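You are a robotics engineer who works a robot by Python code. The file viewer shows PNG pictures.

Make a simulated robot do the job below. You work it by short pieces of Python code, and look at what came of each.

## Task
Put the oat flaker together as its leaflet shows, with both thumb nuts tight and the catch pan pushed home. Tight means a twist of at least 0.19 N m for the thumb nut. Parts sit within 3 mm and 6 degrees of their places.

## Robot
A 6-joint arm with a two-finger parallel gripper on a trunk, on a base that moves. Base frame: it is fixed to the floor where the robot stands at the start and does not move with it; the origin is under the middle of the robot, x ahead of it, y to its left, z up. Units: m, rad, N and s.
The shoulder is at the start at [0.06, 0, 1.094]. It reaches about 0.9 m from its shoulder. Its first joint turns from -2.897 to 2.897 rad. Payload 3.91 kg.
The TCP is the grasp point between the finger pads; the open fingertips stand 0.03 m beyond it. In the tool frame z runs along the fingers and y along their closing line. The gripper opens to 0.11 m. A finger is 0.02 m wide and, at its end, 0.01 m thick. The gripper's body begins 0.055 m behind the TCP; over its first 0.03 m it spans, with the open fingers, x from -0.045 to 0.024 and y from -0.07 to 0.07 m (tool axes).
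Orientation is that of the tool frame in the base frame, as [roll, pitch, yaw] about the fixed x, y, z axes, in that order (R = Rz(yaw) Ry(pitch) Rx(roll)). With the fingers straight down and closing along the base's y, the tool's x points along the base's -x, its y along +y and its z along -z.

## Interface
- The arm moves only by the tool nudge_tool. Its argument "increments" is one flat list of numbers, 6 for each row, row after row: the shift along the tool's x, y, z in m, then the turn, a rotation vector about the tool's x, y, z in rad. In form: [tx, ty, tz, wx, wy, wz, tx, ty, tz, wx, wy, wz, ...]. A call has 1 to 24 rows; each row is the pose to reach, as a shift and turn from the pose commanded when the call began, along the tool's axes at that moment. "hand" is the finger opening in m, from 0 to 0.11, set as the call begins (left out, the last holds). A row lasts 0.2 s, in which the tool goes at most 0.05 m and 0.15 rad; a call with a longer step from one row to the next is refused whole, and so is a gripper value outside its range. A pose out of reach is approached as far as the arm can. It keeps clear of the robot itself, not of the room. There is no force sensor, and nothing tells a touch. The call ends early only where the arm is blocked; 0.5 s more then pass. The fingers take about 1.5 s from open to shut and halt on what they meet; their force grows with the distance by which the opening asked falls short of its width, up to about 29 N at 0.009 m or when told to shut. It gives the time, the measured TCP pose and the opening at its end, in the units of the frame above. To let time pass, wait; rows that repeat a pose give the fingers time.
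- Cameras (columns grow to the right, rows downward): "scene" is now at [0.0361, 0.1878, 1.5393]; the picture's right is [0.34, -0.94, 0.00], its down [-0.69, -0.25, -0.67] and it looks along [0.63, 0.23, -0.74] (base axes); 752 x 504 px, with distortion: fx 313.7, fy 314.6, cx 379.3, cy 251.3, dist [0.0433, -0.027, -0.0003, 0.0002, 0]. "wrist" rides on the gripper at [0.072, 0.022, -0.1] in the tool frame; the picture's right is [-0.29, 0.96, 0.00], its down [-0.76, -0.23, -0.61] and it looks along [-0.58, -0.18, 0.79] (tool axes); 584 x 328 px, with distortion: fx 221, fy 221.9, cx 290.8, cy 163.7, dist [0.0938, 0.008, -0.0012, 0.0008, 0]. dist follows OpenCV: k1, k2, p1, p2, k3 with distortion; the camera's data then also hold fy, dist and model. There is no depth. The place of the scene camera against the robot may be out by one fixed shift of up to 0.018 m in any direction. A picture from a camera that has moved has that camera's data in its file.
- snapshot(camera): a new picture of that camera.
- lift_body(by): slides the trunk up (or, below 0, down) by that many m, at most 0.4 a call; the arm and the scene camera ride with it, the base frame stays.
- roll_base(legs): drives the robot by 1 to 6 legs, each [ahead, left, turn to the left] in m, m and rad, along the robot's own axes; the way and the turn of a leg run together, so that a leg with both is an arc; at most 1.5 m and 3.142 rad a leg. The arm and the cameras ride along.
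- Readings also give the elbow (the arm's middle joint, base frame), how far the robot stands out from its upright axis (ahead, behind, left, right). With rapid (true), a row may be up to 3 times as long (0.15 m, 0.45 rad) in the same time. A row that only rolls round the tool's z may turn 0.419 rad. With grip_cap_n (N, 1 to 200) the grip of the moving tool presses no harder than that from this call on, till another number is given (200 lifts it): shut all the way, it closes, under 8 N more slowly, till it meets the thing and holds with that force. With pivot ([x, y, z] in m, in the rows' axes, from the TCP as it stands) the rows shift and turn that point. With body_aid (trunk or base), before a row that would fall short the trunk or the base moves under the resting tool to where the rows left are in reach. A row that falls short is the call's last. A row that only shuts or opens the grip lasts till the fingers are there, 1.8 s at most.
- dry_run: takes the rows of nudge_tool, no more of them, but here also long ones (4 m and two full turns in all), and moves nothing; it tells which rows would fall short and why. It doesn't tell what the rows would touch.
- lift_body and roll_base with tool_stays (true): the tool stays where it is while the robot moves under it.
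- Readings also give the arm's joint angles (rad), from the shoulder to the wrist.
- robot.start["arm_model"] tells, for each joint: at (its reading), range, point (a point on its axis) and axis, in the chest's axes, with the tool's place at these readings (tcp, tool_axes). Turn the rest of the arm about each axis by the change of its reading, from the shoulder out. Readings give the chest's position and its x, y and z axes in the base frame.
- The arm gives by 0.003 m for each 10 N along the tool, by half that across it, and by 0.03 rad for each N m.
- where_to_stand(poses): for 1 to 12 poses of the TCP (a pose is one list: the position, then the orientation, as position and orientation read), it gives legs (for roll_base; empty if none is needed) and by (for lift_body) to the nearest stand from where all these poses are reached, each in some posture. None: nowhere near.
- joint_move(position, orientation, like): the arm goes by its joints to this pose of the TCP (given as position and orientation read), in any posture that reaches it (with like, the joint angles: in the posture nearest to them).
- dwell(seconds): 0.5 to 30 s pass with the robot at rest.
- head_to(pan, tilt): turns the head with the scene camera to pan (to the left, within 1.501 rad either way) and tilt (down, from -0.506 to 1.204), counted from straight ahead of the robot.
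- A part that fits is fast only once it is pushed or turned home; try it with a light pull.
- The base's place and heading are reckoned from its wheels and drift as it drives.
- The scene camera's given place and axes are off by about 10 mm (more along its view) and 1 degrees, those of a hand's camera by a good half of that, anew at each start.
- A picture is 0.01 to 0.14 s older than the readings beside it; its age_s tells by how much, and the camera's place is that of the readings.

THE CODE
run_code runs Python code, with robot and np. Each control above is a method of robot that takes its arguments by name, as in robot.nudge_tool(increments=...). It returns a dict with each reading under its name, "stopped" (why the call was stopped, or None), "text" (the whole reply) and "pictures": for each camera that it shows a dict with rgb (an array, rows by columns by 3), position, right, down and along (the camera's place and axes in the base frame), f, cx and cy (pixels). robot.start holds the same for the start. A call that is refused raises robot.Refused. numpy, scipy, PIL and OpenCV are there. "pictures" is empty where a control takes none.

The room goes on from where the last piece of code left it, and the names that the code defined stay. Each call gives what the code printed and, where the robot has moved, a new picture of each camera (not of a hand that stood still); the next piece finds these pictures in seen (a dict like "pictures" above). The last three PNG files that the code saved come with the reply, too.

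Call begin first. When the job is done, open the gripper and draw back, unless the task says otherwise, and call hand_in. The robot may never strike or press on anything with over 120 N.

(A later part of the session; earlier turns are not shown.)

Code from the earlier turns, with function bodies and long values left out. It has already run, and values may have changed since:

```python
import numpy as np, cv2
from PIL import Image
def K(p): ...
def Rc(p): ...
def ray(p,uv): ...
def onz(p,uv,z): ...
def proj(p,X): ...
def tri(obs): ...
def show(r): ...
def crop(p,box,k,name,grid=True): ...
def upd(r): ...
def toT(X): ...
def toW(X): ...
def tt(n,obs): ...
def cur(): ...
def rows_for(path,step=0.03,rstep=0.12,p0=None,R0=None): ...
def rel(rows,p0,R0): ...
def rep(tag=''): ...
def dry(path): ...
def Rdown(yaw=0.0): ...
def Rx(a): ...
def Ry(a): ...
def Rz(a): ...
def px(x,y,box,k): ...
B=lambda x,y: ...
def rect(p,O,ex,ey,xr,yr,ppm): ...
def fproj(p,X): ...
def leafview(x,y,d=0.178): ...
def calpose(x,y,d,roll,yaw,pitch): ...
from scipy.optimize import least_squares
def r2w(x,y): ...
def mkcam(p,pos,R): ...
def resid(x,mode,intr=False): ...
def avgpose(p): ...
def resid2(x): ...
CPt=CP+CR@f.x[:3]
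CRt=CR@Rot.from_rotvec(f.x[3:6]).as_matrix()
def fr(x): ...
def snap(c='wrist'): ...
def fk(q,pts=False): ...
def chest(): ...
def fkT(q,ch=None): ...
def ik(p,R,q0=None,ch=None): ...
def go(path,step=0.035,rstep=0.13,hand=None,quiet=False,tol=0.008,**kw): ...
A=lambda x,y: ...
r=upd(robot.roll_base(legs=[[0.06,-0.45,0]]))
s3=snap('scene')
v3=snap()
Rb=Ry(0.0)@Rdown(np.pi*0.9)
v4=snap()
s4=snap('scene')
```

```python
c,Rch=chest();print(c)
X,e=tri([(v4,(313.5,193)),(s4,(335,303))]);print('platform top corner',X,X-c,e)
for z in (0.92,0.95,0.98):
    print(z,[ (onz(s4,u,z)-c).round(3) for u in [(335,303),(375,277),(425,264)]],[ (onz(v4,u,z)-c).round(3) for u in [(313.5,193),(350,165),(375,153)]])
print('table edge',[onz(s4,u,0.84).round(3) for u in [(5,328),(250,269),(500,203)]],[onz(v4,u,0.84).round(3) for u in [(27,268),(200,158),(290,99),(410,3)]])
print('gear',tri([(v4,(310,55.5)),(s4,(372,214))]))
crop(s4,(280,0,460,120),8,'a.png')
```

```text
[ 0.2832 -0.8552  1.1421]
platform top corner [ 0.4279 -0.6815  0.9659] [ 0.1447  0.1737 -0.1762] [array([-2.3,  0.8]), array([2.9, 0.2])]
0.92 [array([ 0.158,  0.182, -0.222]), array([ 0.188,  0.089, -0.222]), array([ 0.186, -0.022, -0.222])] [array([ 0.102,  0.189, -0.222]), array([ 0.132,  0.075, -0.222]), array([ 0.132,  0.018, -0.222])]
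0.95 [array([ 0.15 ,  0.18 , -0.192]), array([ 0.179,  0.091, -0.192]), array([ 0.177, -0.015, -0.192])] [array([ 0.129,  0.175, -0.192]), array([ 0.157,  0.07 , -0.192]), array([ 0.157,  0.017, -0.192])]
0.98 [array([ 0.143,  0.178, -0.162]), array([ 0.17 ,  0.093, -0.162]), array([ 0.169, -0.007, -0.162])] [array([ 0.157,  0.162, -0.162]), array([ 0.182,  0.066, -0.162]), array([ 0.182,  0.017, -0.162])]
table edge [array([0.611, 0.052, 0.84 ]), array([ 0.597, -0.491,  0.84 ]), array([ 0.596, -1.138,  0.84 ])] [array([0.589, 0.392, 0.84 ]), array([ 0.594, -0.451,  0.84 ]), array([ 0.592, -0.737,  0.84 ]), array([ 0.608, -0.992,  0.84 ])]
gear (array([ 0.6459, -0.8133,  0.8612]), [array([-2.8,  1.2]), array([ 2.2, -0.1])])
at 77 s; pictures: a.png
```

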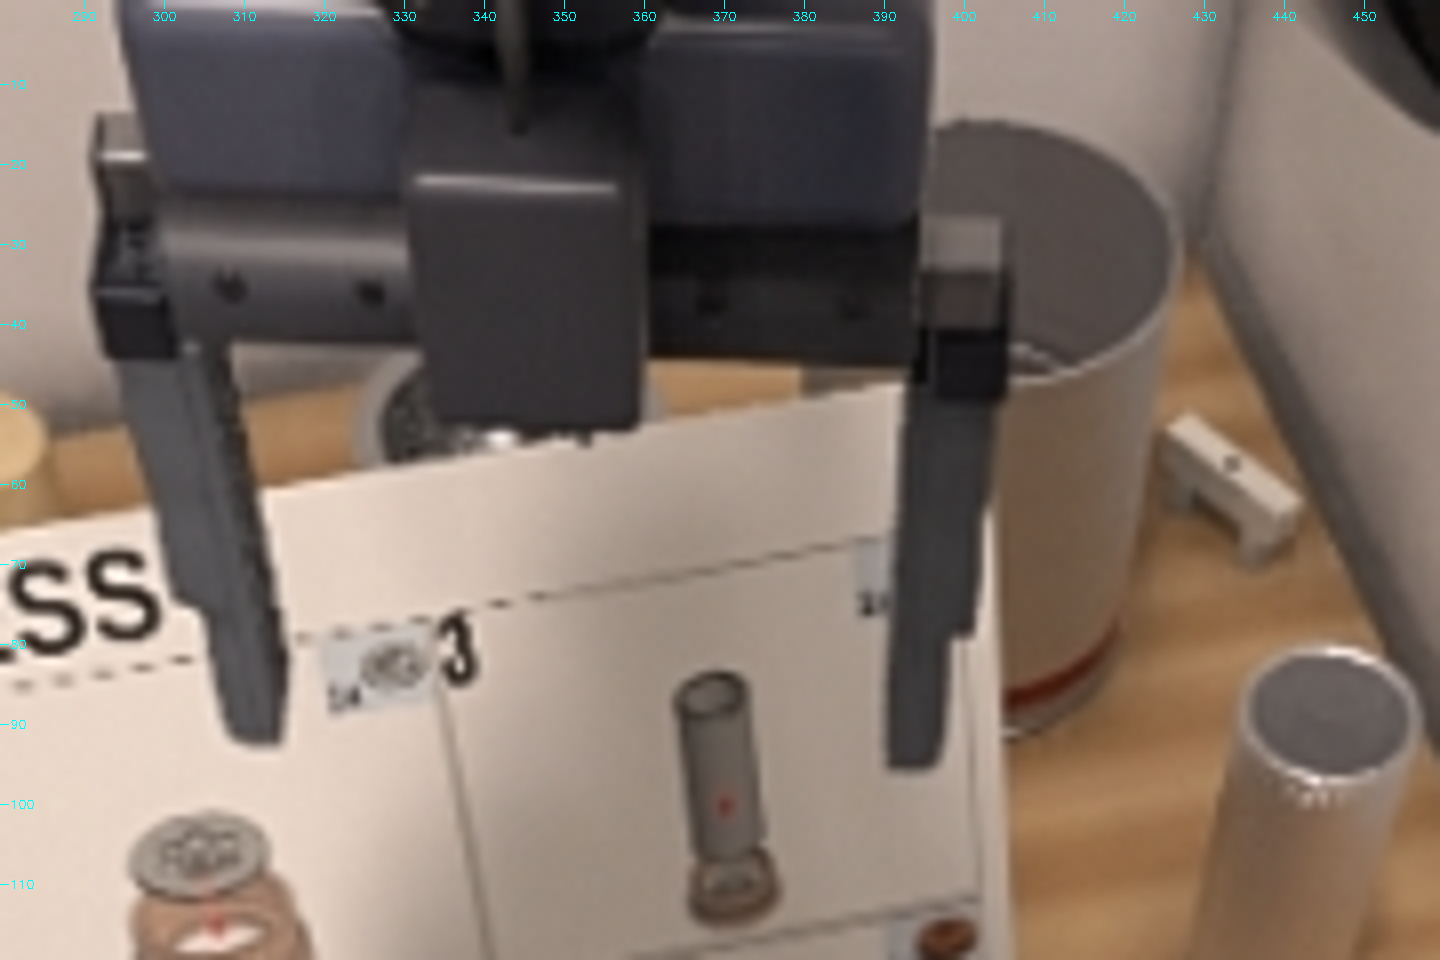

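```python
def onu(p,uv,u,ax=0):
    d=ray(p,uv);o=np.array(p['position']);return o+d*(u-o[ax])/d[ax]
print('platform bottom',[onu(v4,u,c[0]+0.175) for u in [(345,143),(375,128)]])
go([(np.array([0.70,-0.80,1.24]),Rdown(1.4)),(np.array([0.70,-0.80,1.26]),Rdown(0))])
r=upd(robot.roll_base(legs=[[0.0,0.035,-0.016],[0.095,0,0]]));show(r);print(chest());rep()
upd(robot.head_to(pan=-0.3,tilt=0.8))
for p,R in [((1.05,-1.05,1.2),Rdown(0)),((1.03,-1.07,1.18),Ry(-0.15)@Rdown(0)),((1.0,-1.08,1.15),Rz(-0.3)@Ry(-0.2)@Rdown(0))]:
    print(ik(np.array(p),R))
```

```text
platform bottom [array([ 0.4582, -0.7936,  0.8963]), array([ 0.4582, -0.8608,  0.8993])]
 t 82.2 p [ 0.7005 -0.7993  1.2582] z [ 0.002 -0.001 -1.   ] y [-0.003  1.    -0.001] w 0.11 q [-0.13  0.16  0.    1.45  0.    1.53  0.15] 
{'stopped': None, 't': 84.1, 'position': [1.1083, -0.0045, 1.2588], 'orientation': [-3.141, 0.001, -2.386], 'gripper_width': 0.11, 'joint angles': [-0.134, 0.157, 0.0, 1.454, 0.0, 1.531, 0.145], 'trunk travel left (down, up)': [-0.583, 0.007], 'robot x, y, heading': [0.8392, -0.328, 0.768], 'chest position': [0.8408, -0.3298, 1.1424], 'head pan, tilt': [-0.298, 1.197]}
(array([ 0.3781, -0.8202,  1.1424]), array([[ 1.    , -0.0007,  0.0005],
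       [ 0.0007,  1.    ,  0.0005],
       [-0.0005, -0.0005,  1.    ]]))
 t 84.1 p [ 0.7964 -0.7708  1.2588] z [ 0.001 -0.001 -1.   ] y [ 0.009  1.    -0.001] w 0.11 q [-0.13  0.16  0.    1.45  0.    1.53  0.14] 
(array([ 0.3593,  1.1718,  0.    ,  0.0349,  0.0002,  1.9262, -0.3584]), np.float64(0.004960650692715259))
(array([ 0.4187,  0.9451,  0.    ,  0.5295,  0.0609,  1.5301, -0.4161]), np.float64(1.3647236391261762e-12))
(array([ 0.4423,  0.8261,  0.    ,  0.8364,  0.0294,  1.2815, -0.1469]), np.float64(3.737101774109496e-08))
at 85 s; pictures: scene, wrist
```

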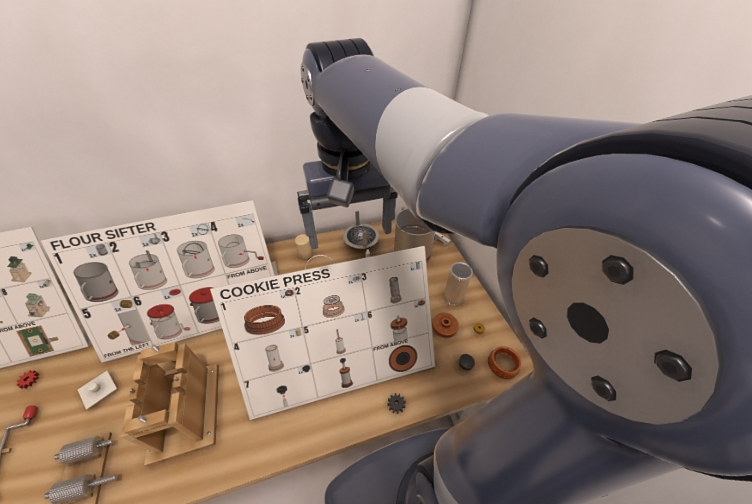

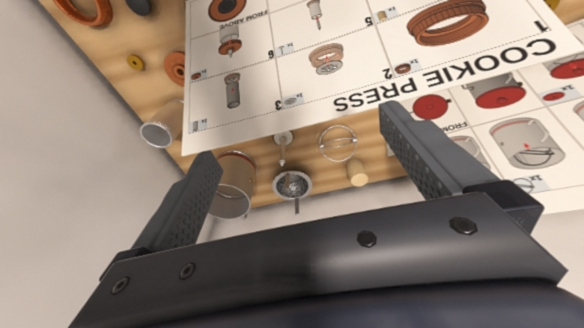

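```python
go((np.array([0.95,-1.04,1.22]),Ry(-0.0)@Rdown(0)));c1=snap()
go((np.array([1.05,-1.05,1.15]),Ry(-0.1)@Rdown(0)));c2=snap()
crop(c1,(130,0,430,220),5,'a.png');crop(c2,(130,0,430,200),5,'b.png')
```

```text
t 88.3 p [ 0.9501 -1.0377  1.2192] z [-0.001  0.004 -1.   ] y [0.    1.    0.004] w 0.11 q [ 0.4   0.73  0.    0.78  0.    1.64 -0.4 ] 
 t 89.5 p [ 1.0491 -1.0516  1.1516] z [ 0.102 -0.003 -0.995] y [ 0.001  1.    -0.003] w 0.11 q [ 0.37  1.02  0.    0.46  0.03  1.56 -0.37]
at 89 s; pictures: scene, wrist, a.png, b.png
```

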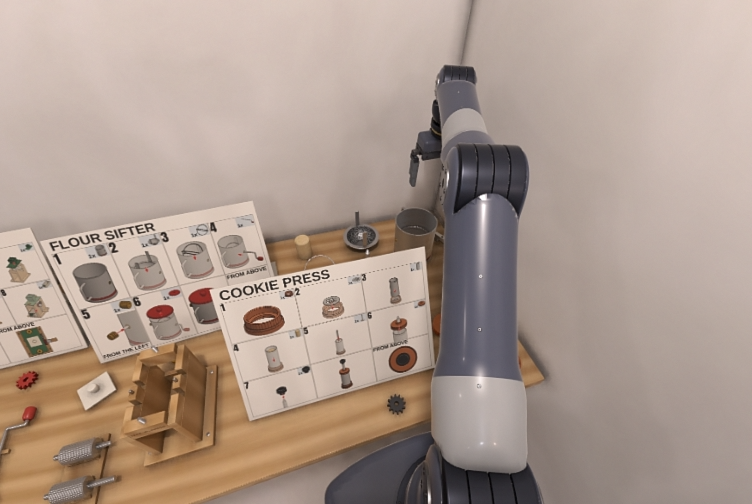

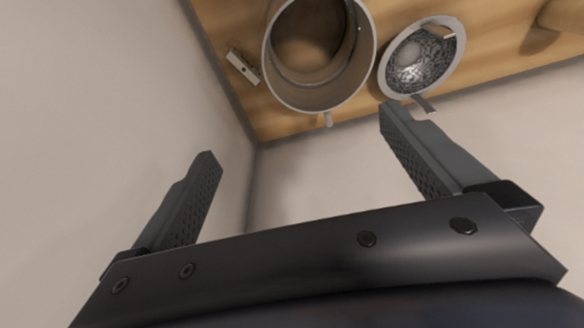

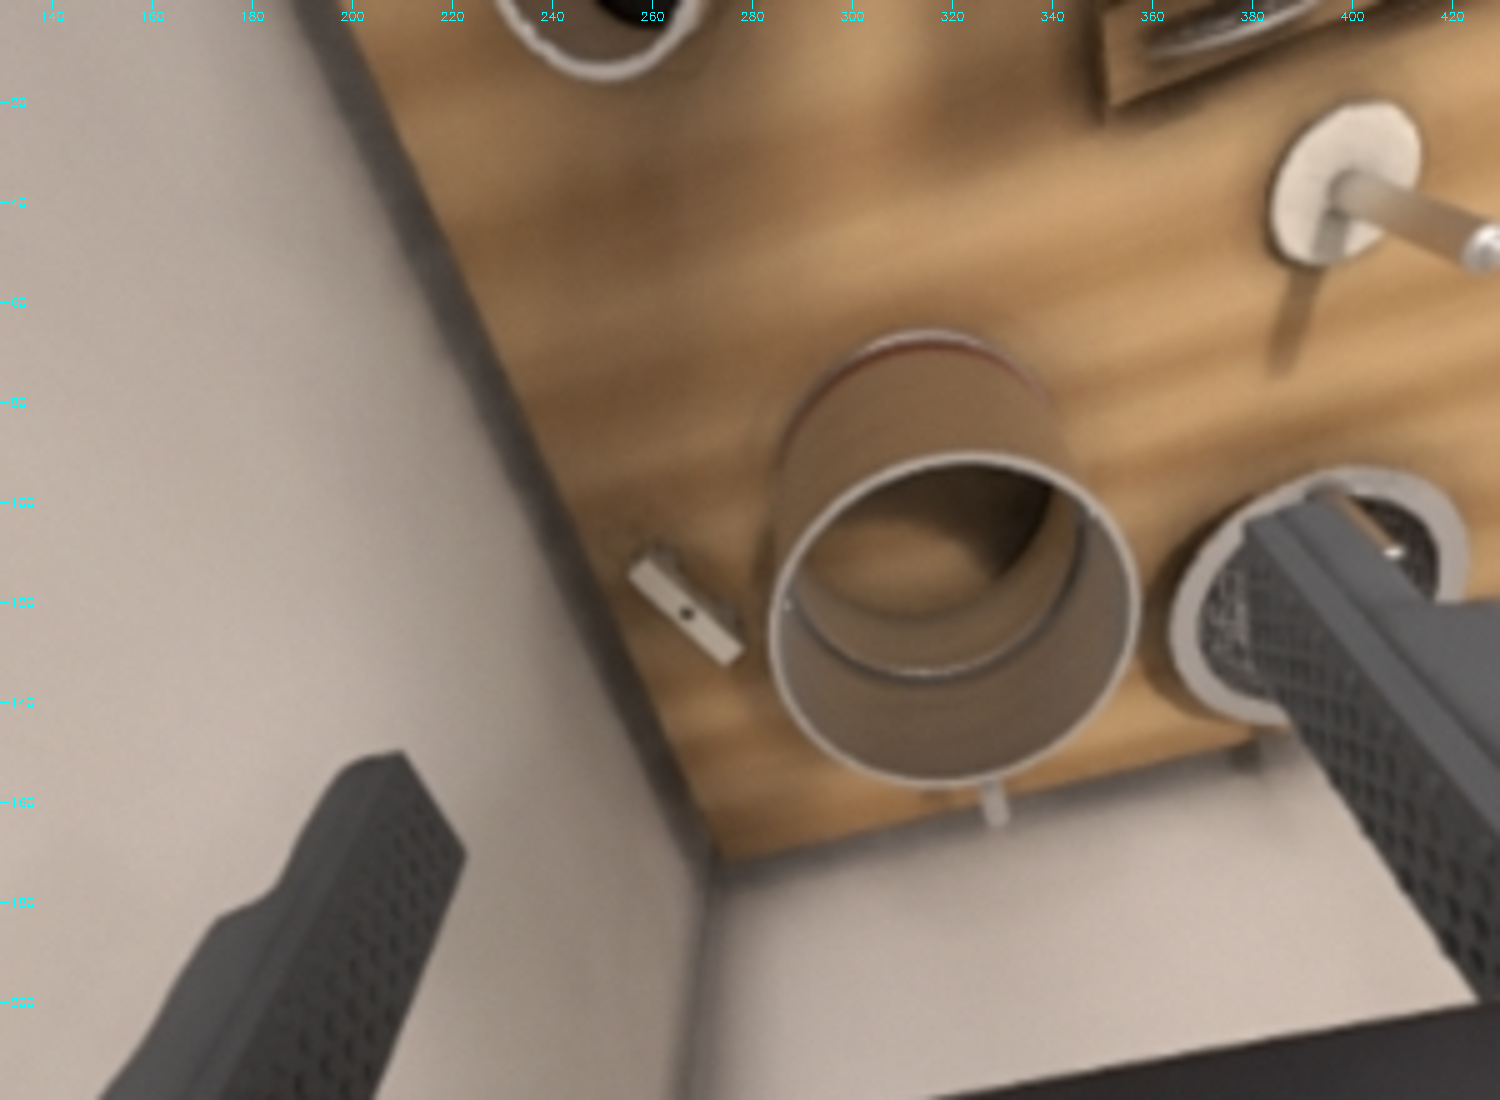

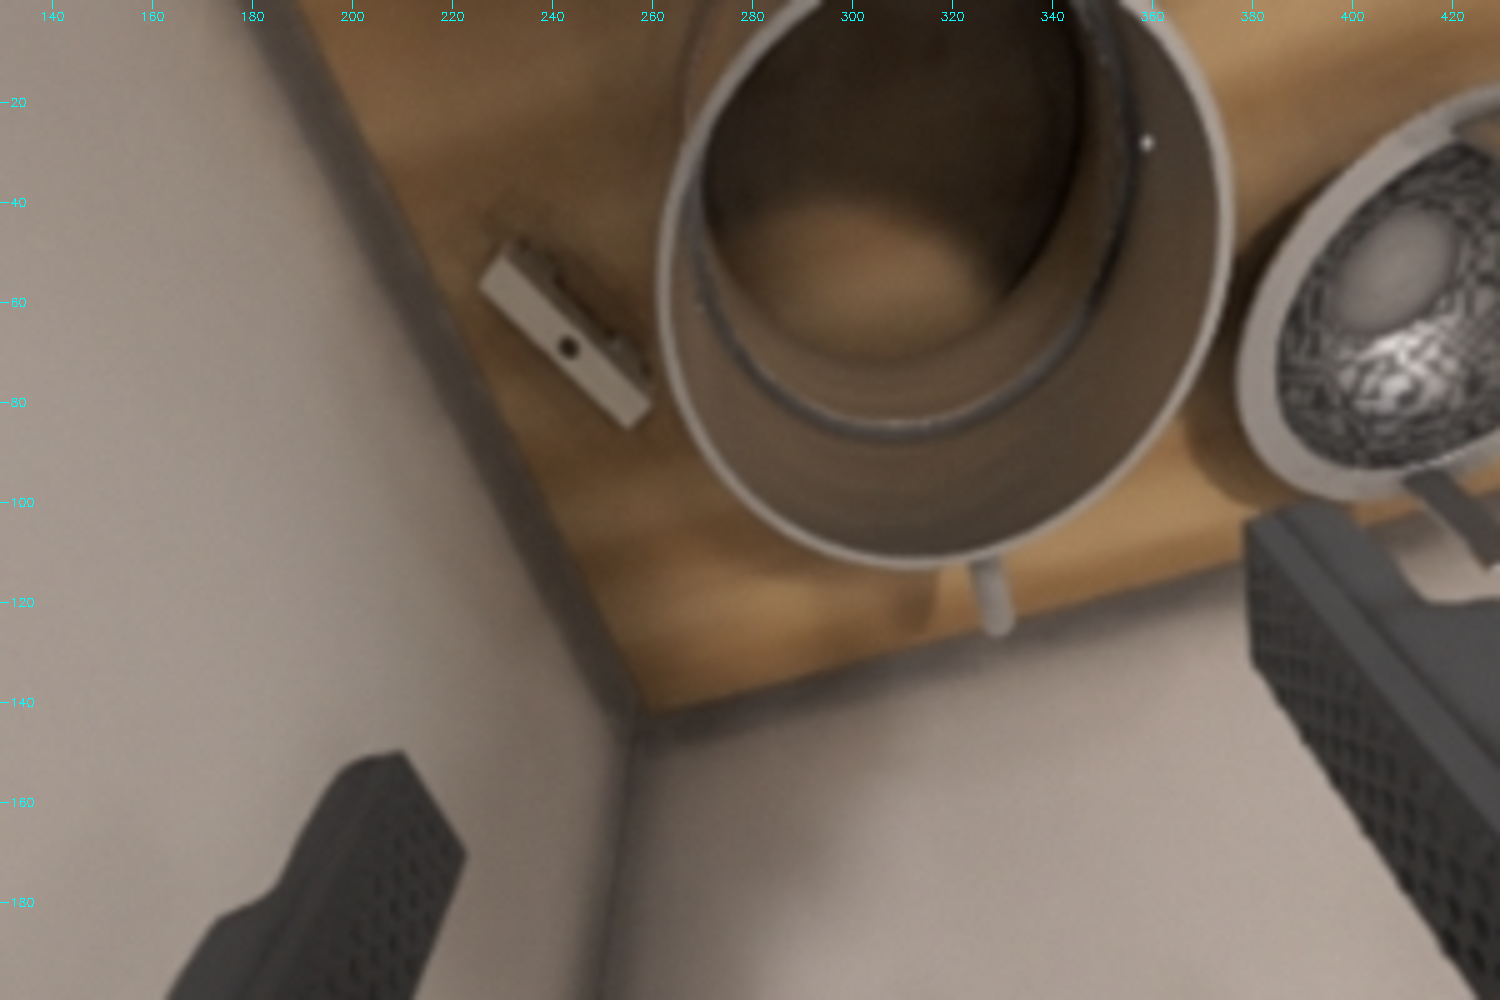

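```python
A=lambda x,y:px(x,y,(130,0),5)
for n,ua,ub in [('hole',(686,613),(569,347)),('c1',(628,573),(479,286)),('c2',(646,557),(504,256)),('c3',(744,650),(651,406)),('c4',(727,667),(628,431)),('corner',(726,864),(647,716)),('handle',(997,826),(1000,632))]:
    print(n,tri([(c1,A(*ua)),(c2,A(*ub))]))
# can rim fit
ra=[(772,640),(830,510),(965,457),(1090,505),(1136,610),(1070,730),(940,783),(815,735)];rb=[(663,280),(700,130),(1200,80),(1228,220),(1140,450),(915,564),(740,480)]
def cf(x):
    P=np.array([onz(c1,A(*u),x[2]) for u in ra]+[onz(c2,A(*u),x[2]) for u in rb]);return np.hypot(P[:,0]-x[0],P[:,1]-x[1])-x[3]
g=least_squares(cf,[1.05,-1.02,0.98,0.05]);print('can',g.x,abs(g.fun).max())
# wall corner line: vertical line seen in both
def wl(x):
    o=[]
    for p,u in [(c1,A(690,1090)),(c1,A(705,900)),(c2,A(600,990)),(c2,A(628,760)),(v3,(217.5,235))]:
        d=ray(p,u)[:2];d/=np.linalg.norm(d);w=x-p['position'][:2];o.append(d[0]*w[1]-d[1]*w[0])
    return o
g=least_squares(wl,[1.25,-1.2]);print('wall corner',g.x,g.fun)
print([onz(c1,A(*u),0.84) for u in [(345,0),(550,480),(1240,745)]])
```

```text
hole (array([ 1.079 , -1.1326,  0.8667]), [array([-0.4,  0.3]), array([ 0.6, -0.4])])
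c1 (array([ 1.0553, -1.1514,  0.864 ]), [array([-0.7,  0.5]), array([ 0.9, -0.7])])
c2 (array([ 1.0497, -1.1401,  0.8658]), [array([-0.5,  0.3]), array([ 0.7, -0.4])])
c3 (array([ 1.1041, -1.1142,  0.8665]), [array([-0.6,  0.3]), array([ 0.8, -0.5])])
c4 (array([ 1.1074, -1.1234,  0.872 ]), [array([-0.6,  0.4]), array([ 0.9, -0.6])])
corner (array([ 1.2212, -1.1639,  0.8695]), [array([-0.6,  0.9]), array([ 0.7, -1.1])])
handle (array([ 1.1721, -1.02  ,  0.9484]), [array([-0.1, -0. ]), array([0.1, 0. ])])
can [ 1.0618 -1.02    0.9804  0.0608] 0.0016258796795491776
wall corner [ 1.2365 -1.1785] [-0.0012  0.0007 -0.0002  0.001  -0.0003]
[array([ 0.8524, -1.1678,  0.84  ]), array([ 1.015 , -1.1724,  0.84  ]), array([ 1.244 , -0.8932,  0.84  ])]
at 89 s; pictures: none, as the robot has not moved
```

```python
go((np.array([0.99,-0.90,1.22]),Rdown(0)));c3=snap()
go((np.array([0.86,-1.03,1.22]),Ry(0.12)@Rdown(0)));c4=snap()
s5=snap('scene')
def top(p,z,ur,vr,ppm=2500,name=None,grid=0.05):
    im=rect(p,np.array([0,0,z]),np.array([0,-1.,0]),np.array([1.,0,0]),(-vr[1],-vr[0]),ur,ppm).copy()
    for u in np.arange(np.ceil(ur[0]/grid)*grid,ur[1],grid):
        Y=int((ur[1]-u)*ppm);cv2.line(im,(0,Y),(12,Y),(0,255,255),1);cv2.putText(im,'%.2f'%u,(14,Y+4),0,0.45,(0,255,255),1)
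    for v in np.arange(np.ceil(vr[0]/grid)*grid,vr[1],grid):
        X=int((vr[1]-v)*ppm);cv2.line(im,(X,0),(X,12),(0,255,255),1);cv2.putText(im,'%.2f'%v,(X-20,26),0,0.45,(0,255,255),1)
        for u in np.arange(np.ceil(ur[0]/grid)*grid,ur[1],grid): cv2.circle(im,(X,int((ur[1]-u)*ppm)),1,(0,255,255),-1)
    if name: Image.fromarray(im).save(name)
    return im
top(c3,0.84,(0.85,1.28),(-1.22,-0.40),2000,'a.png');top(c4,0.84,(0.65,1.28),(-1.22,-0.70),2000,'b.png')
```

```text
t 91.5 p [ 0.9923 -0.9     1.2194] z [ 0.001  0.004 -1.   ] y [0.001 1.    0.004] w 0.11 q [ 0.15  0.73  0.    0.78  0.    1.63 -0.14] 
 t 93.3 p [ 0.8591 -1.031   1.2196] z [-0.119 -0.003 -0.993] y [ 0.     1.    -0.003] w 0.11 q [ 0.44  0.53  0.    1.1  -0.05  1.62 -0.44]
at 93 s; pictures: scene, wrist, a.png, b.png
```

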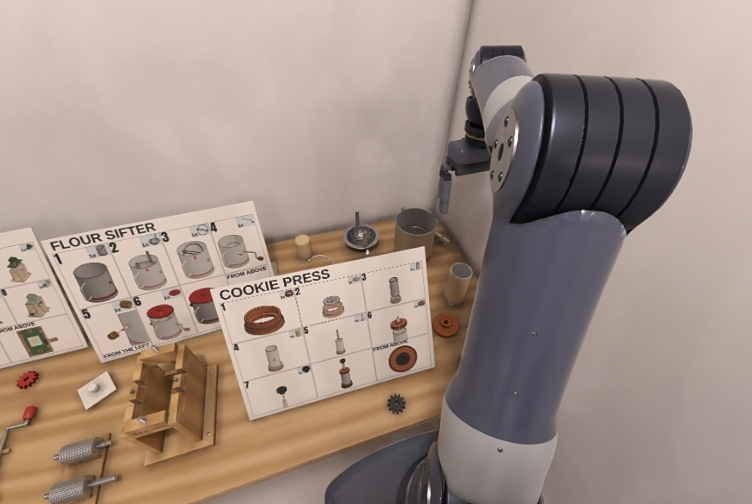

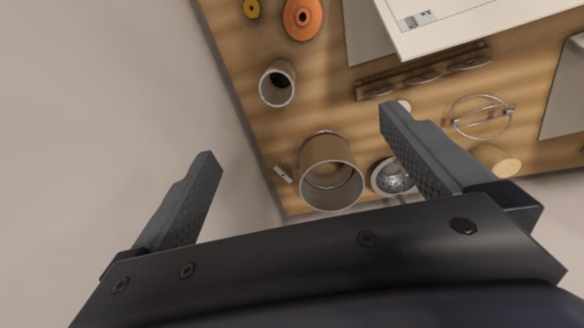

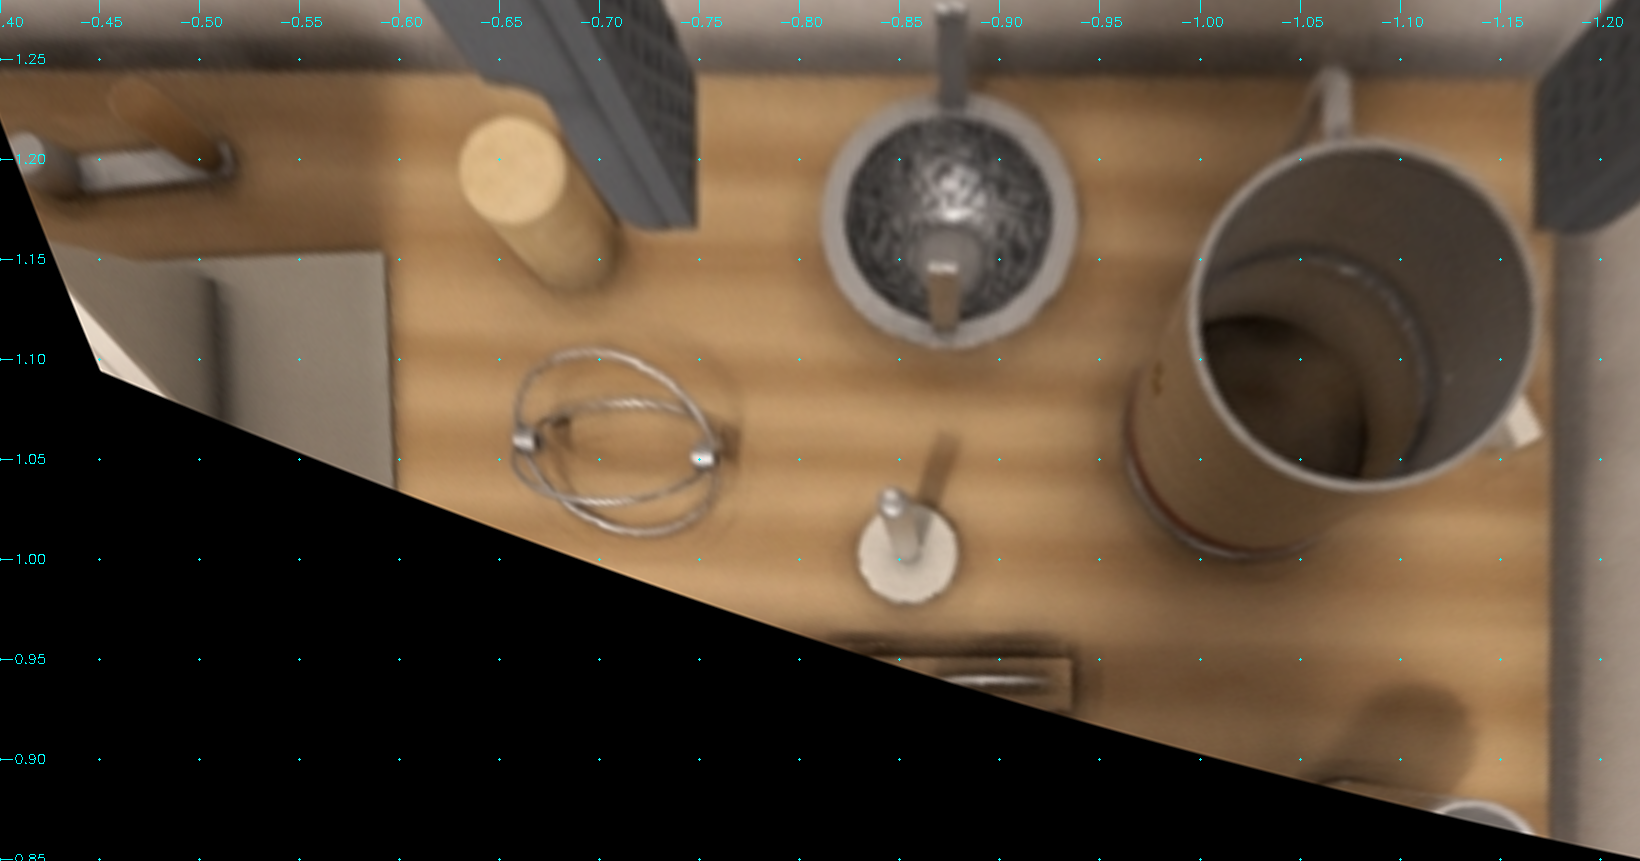

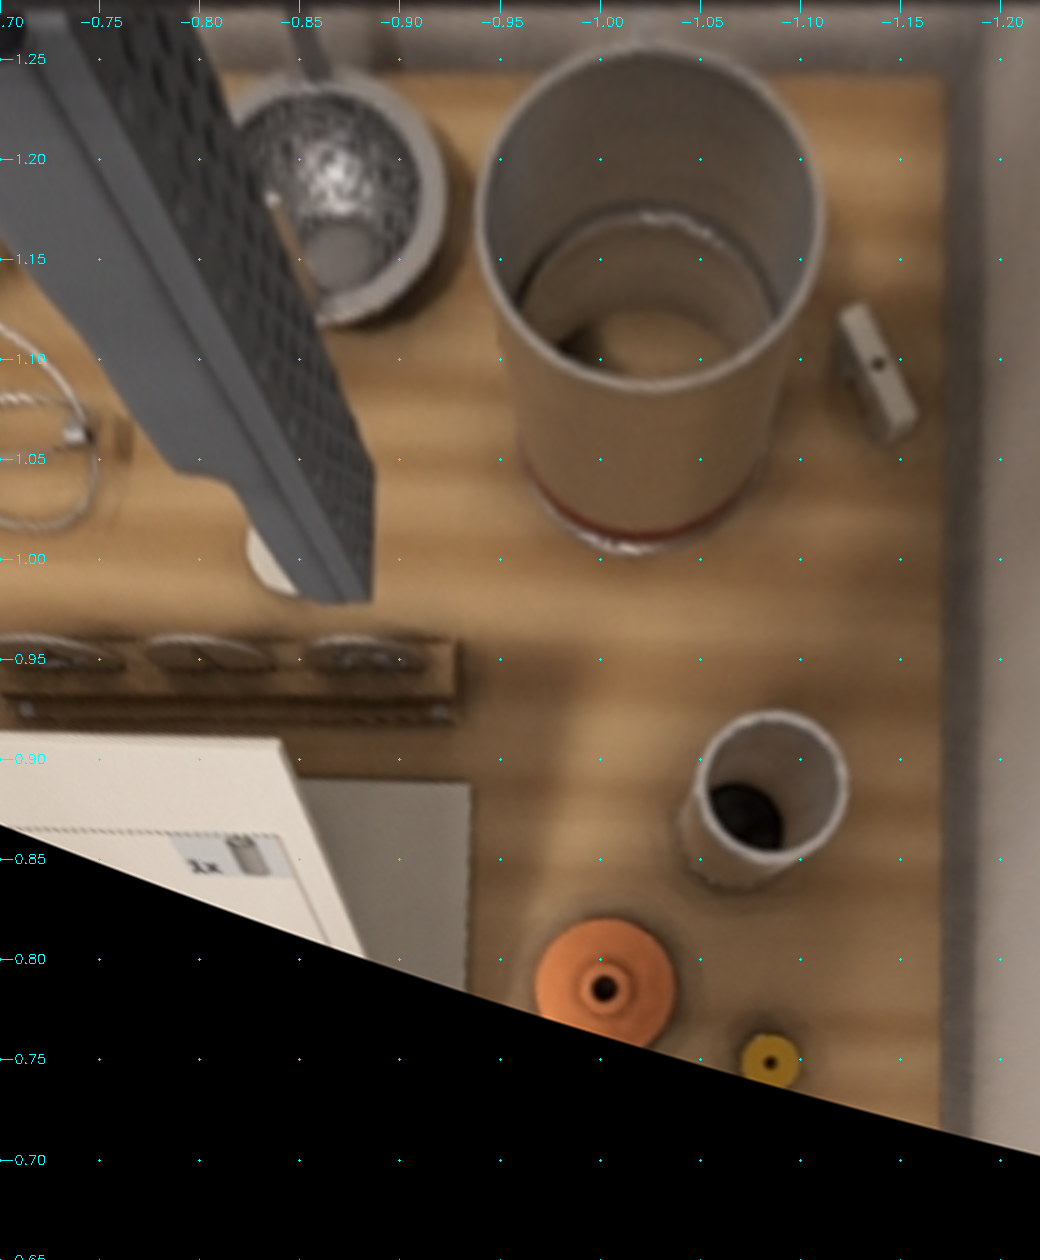

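```python
def boxpts(lo,hi,d=0.008):
    ax=[np.linspace(l,h,max(2,int(np.ceil((h-l)/d))+1)) for l,h in zip(lo,hi)]
    G=np.array(np.meshgrid(*ax,indexing='ij')).reshape(3,-1).T
    m=np.zeros(len(G),bool)
    for i in range(3): m|=(G[:,i]==ax[i][0])|(G[:,i]==ax[i][-1])
    return G[m]
def cylpts(r,z0,z1,d=0.01):
    a=np.linspace(0,2*np.pi,24,endpoint=False)
    return np.array([(r*np.cos(t),r*np.sin(t),z) for t in a for z in np.arange(z0,z1+1e-6,d)])
def handparts(w):
    H={}
    H['tip']=np.vstack([boxpts((-.01,w/2,0.0),(.01,w/2+.01,.029),.005),boxpts((-.01,-w/2-.01,0.0),(.01,-w/2,.029),.005)])
    H['fing']=np.vstack([boxpts((-.011,w/2,-.055),(.011,w/2+.015,0.0),.006),boxpts((-.011,-w/2-.015,-.055),(.011,-w/2,0.0),.006)])
    H['body']=np.vstack([boxpts((-.045,-.061,-.125),(.026,.061,-.055)),boxpts((-.03,-w/2-.016,-.085),(.02,w/2+.016,-.05))])
    H['cam']=np.vstack([CPt+boxpts((-.019,-.019,-.034),(.019,.019,.004))@CRt.T,boxpts((.03,0,-.16),(.07,.025,-.125))])
    H['wrist']=cylpts(0.043,-.2,-.125)
    return H
def armsph(q,ch=None):
    p,R,P=fkT(q,ch);S=[]
    for t in np.linspace(0,1,9): S.append(np.r_[P[1]+(P[2]-P[1])*t,0.06])
    for t in np.linspace(0,1,3): S.append(np.r_[P[2]+(P[3]-P[2])*t,0.055])
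    for t in np.linspace(0,1,9): S.append(np.r_[P[3]+(P[4]-P[3])*t,0.047])
    return np.array(S)
def sd_box(X,c,hs,R=np.eye(3)):
    d=np.abs((X-c)@R)-hs;return np.linalg.norm(np.maximum(d,0),axis=1)+np.minimum(d.max(1),0)
def sd_cyl(X,c,r,z1):
    d=np.stack([np.hypot(X[:,0]-c[0],X[:,1]-c[1])-r,X[:,2]-z1],1);return np.linalg.norm(np.maximum(d,0),axis=1)+np.minimum(d.max(1),0)
ZT=0.843
def leaf(u0,v0,v1,ln=0.315):
    R=Ry(np.radians(30));c=np.array([u0,(v0+v1)/2,ZT])+R[:,2]*ln/2
    return lambda X:sd_box(X,c,np.array([0.004,abs(v1-v0)/2,ln/2]),R)
OB={'table':lambda X:sd_box(X,np.array([0.92,-0.39,ZT-0.02]),np.array([0.325,0.785,0.02])),
 'wallR':lambda X:X[:,1]+1.18,'wallB':lambda X:1.245-X[:,0],
 'cookie':leaf(0.70,-0.935,-0.515),'sifter':leaf(0.985,-0.595,-0.175),'oat':leaf(0.99,-0.15,0.27),
 'can':lambda X:sd_cyl(X,CAN,0.064,0.982),'barrel':lambda X:sd_cyl(X,(0.865,-1.065),0.03,0.975),
 'strainer':lambda X:sd_cyl(X,(1.15,-0.872),0.06,0.96),'plunger':lambda X:sd_cyl(X,(1.002,-0.854),0.012,0.955),
 'dough':lambda X:sd_cyl(X,(1.155,-0.686),0.024,0.915),'wire':lambda X:sd_cyl(X,(1.055,-0.71),0.055,0.925),
 'orange':lambda X:sd_cyl(X,(0.785,-1.0),0.034,0.875),'ring':lambda X:sd_cyl(X,(0.65,-1.10),0.036,0.875),'knob':lambda X:sd_cyl(X,(0.675,-1.01),0.02,0.875),
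 'frame':lambda X:sd_box(X,np.array([0.77,-0.38,0.92]),np.array([0.085,0.045,0.085]))}
CAN=(1.062,-1.02)
def clear(p,R,w,q0=None,ch=None,skip=(),top=4,arm=True):
    p=np.array(p,float);out=[];q=None;err=0
    for n,P in handparts(w).items():
        X=p+P@R.T
        for o,f in OB.items():
            if o in skip or (n,o) in skip: continue
            out.append((round(float(f(X).min()),3),n,o))
    if arm:
        q,err=ik(p,R,q0,ch);S=armsph(q,ch)
        for o,f in OB.items():
            if o not in skip: out.append((round(float((f(S[:,:3])-S[:,3]).min()),3),'arm',o))
    out.sort();return out[:top],(None if q is None else q.round(2)),round(err,4)
def overlay(p,sets,box,k,name,r=1):
    c=crop(p,box,k,None);cols=[(255,0,0),(0,255,0),(0,128,255),(255,255,0),(255,0,255),(0,255,255)]
    for i,X in enumerate(sets):
        for u,v in fproj(p,np.array(X)):
            if u>-1e3: cv2.circle(c,(int((u-max(0,box[0])+.5)*k),int((v-max(0,box[1])+.5)*k)),r,cols[i%6],-1)
    if name: Image.fromarray(c).save(name)
    return c
overlay(s4,[s4['tp']+P@s4['tR'].T for P in handparts(0.11).values()],(270,0,430,110),8,'a.png')
overlay(s3,[s3['tp']+P@s3['tR'].T for P in handparts(0.11).values()],(370,0,560,220),6,'b.png')
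print(tri([(c4,(402,62)),(s5,(425,247.5))]))
```

```text
(array([ 0.8472, -0.933 ,  1.1085]), [array([-0.8, -0.7]), array([-0.3, -0.3])])
at 93 s; pictures: a.png, b.png
```

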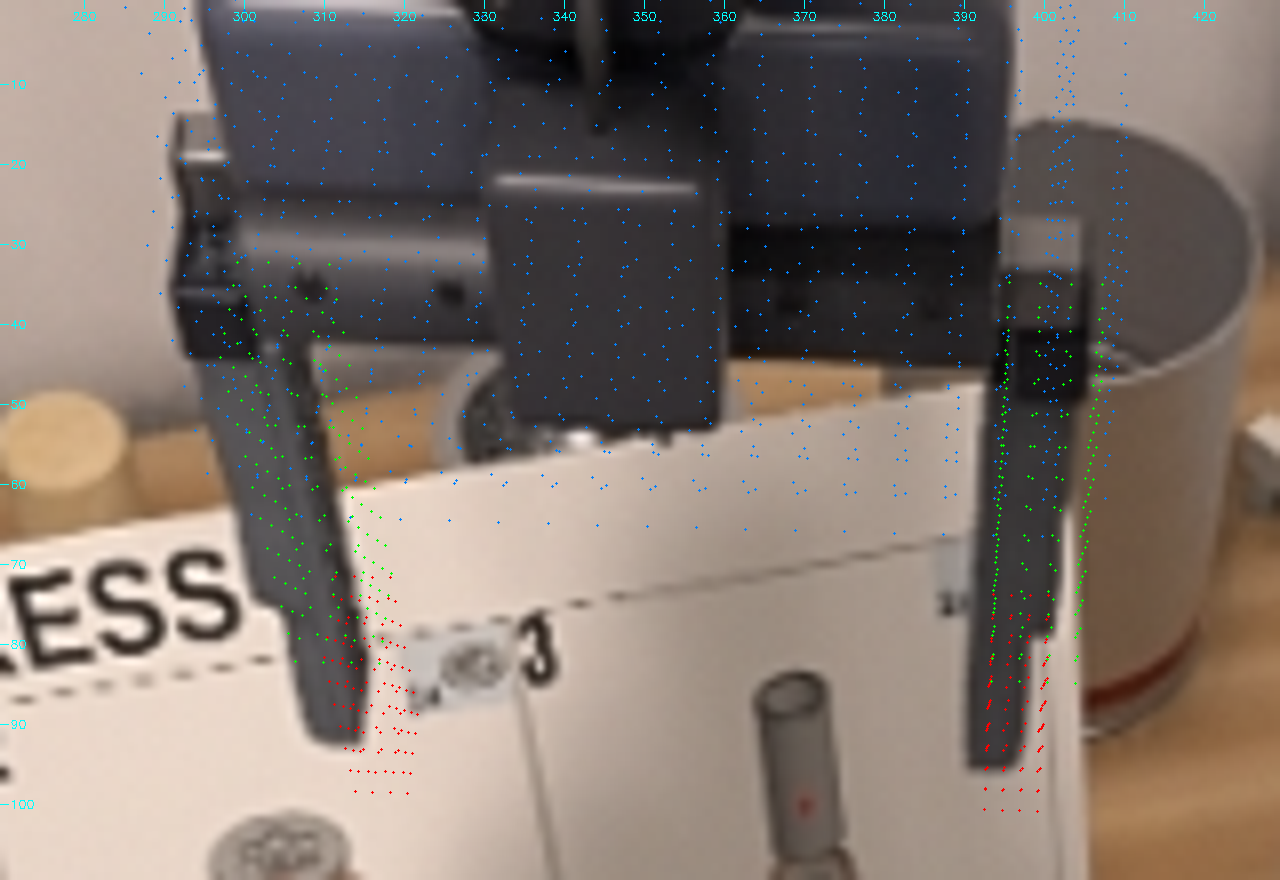

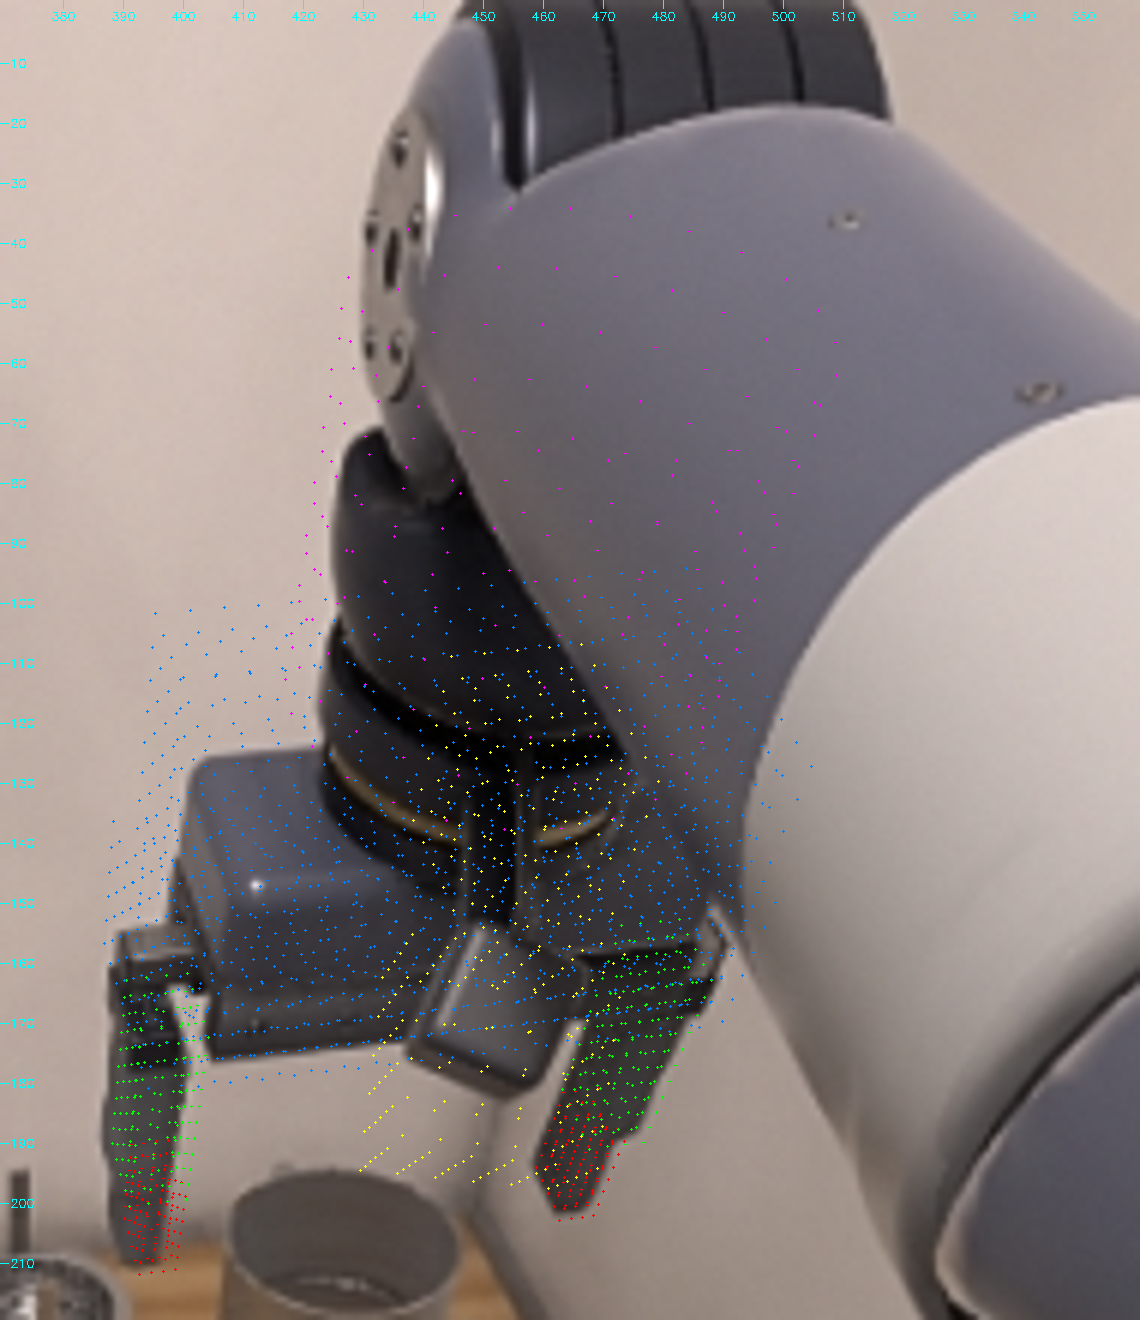

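```python
def handparts(w):
    H={}
    H['tip']=np.vstack([boxpts((-.01,w/2,0.005),(.01,w/2+.01,.029),.005),boxpts((-.01,-w/2-.01,0.005),(.01,-w/2,.029),.005)])
    H['fing']=np.vstack([boxpts((-.011,w/2,-.055),(.011,w/2+.015,0.005),.006),boxpts((-.011,-w/2-.015,-.055),(.011,-w/2,0.005),.006)])
    H['body']=np.vstack([boxpts((-.045,-.057,-.112),(.026,.057,-.055)),boxpts((-.03,-w/2-.016,-.085),(.02,w/2+.016,-.05))])
    H['cam']=np.vstack([CPt+boxpts((-.015,-.015,-.03),(.015,.015,.003))@CRt.T,boxpts((.03,0,-.145),(.07,.025,-.115))])
    H['wrist']=cylpts(0.041,-.2,-.11)
    return H
r=upd(robot.roll_base(legs=[[0.06,0,0]]));show(r);print(chest());rep()
go((np.array([1.0,-1.07,1.17]),Rdown(0)));c5=snap()
go((np.array([1.09,-1.06,1.10]),Ry(-0.02)@Rdown(0)));c6=snap()
top(c5,0.98,(0.96,1.2),(-1.2,-0.92),4000,'a.png',0.02);top(c6,0.98,(0.96,1.2),(-1.2,-0.92),4000,'b.png',0.02)
print(clear((1.062,-1.081,0.972),Rdown(0),0.03,skip=[('tip','can'),('fing','can')]))
CAN=(1.02,-0.955)
for yaw in(0,13,26):
  for tilt in(10,15,20):
    R=Rz(np.radians(yaw))@Rx(-np.radians(tilt))@Rdown(0);print(yaw,tilt,clear(np.array([1.079,-1.133,0.852])-R[:,2]*0.028,R,0.04,skip=['table']))
CAN=(1.062,-1.02)
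```

```text
{'stopped': None, 't': 94.6, 'position': [1.3768, -0.1058, 1.2199], 'orientation': [-3.138, -0.121, -2.377], 'gripper_width': 0.11, 'joint angles': [0.442, 0.529, 0.0, 1.096, -0.054, 1.621, -0.44], 'trunk travel left (down, up)': [-0.583, 0.007], 'robot x, y, heading': [0.883, -0.2954, 0.767], 'chest position': [0.884, -0.2882, 1.1426], 'head pan, tilt': [-0.298, 0.801]}
(array([ 0.4381, -0.8201,  1.1426]), array([[ 1.    , -0.0012,  0.0009],
       [ 0.0012,  1.    , -0.0001],
       [-0.0009,  0.    ,  1.    ]]))
 t 94.6 p [ 0.9199 -1.0298  1.2199] z [-0.121 -0.004 -0.993] y [-0.     1.    -0.004] w 0.11 q [ 0.44  0.53  0.    1.1  -0.05  1.62 -0.44] 
 t 95.7 p [ 1.0008 -1.0709  1.1685] z [-0.001  0.003 -1.   ] y [-0.001  1.     0.003] w 0.11 q [ 0.46  0.75  0.    0.89  0.    1.5  -0.46] 
 t 97.0 p [ 1.0908 -1.0591  1.1025] z [ 0.016 -0.007 -1.   ] y [ 0.001  1.    -0.007] w 0.11 q [ 0.39  1.04  0.    0.57  0.    1.51 -0.38] 
([(0.04, 'body', 'can'), (0.042, 'body', 'wallR'), (0.052, 'arm', 'wallR'), (0.058, 'wrist', 'wallR')], array([ 0.43,  1.13,  0.  ,  0.8 , -0.  ,  1.21, -0.43]), np.float64(0.0))
0 10 ([(0.005, 'body', 'wallR'), (0.017, 'fing', 'wallR'), (0.017, 'tip', 'wallR'), (0.031, 'wrist', 'wallR')], array([ 0.44,  1.35,  0.  ,  0.65, -0.18,  1.07, -0.36]), np.float64(0.0))
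0 15 ([(0.013, 'body', 'wallR'), (0.018, 'tip', 'wallR'), (0.019, 'fing', 'wallR'), (0.029, 'body', 'can')], array([ 0.41,  1.34,  0.  ,  0.7 , -0.28,  1.01, -0.27]), np.float64(0.0))
0 20 ([(0.018, 'tip', 'wallR'), (0.019, 'body', 'can'), (0.022, 'body', 'wallR'), (0.022, 'fing', 'wallR')], array([ 0.38,  1.33,  0.  ,  0.75, -0.4 ,  0.97, -0.17]), np.float64(0.0))
13 10 ([(0.0, 'body', 'wallR'), (0.015, 'fing', 'wallR'), (0.016, 'tip', 'wallR'), (0.03, 'wrist', 'wallR')], array([ 0.45,  1.33,  0.  ,  0.7 , -0.16,  1.  , -0.59]), np.float64(0.0))
13 15 ([(0.008, 'body', 'wallR'), (0.016, 'tip', 'wallR'), (0.017, 'fing', 'wallR'), (0.031, 'body', 'can')], array([ 0.42,  1.3 ,  0.  ,  0.78, -0.26,  0.92, -0.5 ]), np.float64(0.0))
13 20 ([(0.017, 'body', 'wallR'), (0.017, 'tip', 'wallR'), (0.02, 'fing', 'wallR'), (0.021, 'body', 'can')], array([ 0.4 ,  1.28,  0.  ,  0.84, -0.38,  0.84, -0.39]), np.float64(0.0))
26 10 ([(-0.002, 'body', 'wallR'), (0.015, 'fing', 'wallR'), (0.016, 'tip', 'wallR'), (0.028, 'wrist', 'wallR')], array([ 0.46,  1.31,  0.  ,  0.74, -0.13,  0.95, -0.84]), np.float64(0.0))
26 15 ([(0.005, 'body', 'wallR'), (0.016, 'tip', 'wallR'), (0.017, 'fing', 'wallR'), (0.031, 'body', 'can')], array([ 0.44,  1.28,  0.  ,  0.84, -0.22,  0.83, -0.76]), np.float64(0.0))
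26 20 ([(0.013, 'body', 'wallR'), (0.017, 'tip', 'wallR'), (0.02, 'body', 'can'), (0.02, 'fing', 'wallR')], array([ 0.42,  1.25,  0.  ,  0.92, -0.34,  0.73, -0.64]), np.float64(0.0))
at 97 s; pictures: scene, wrist, a.png, b.png
```

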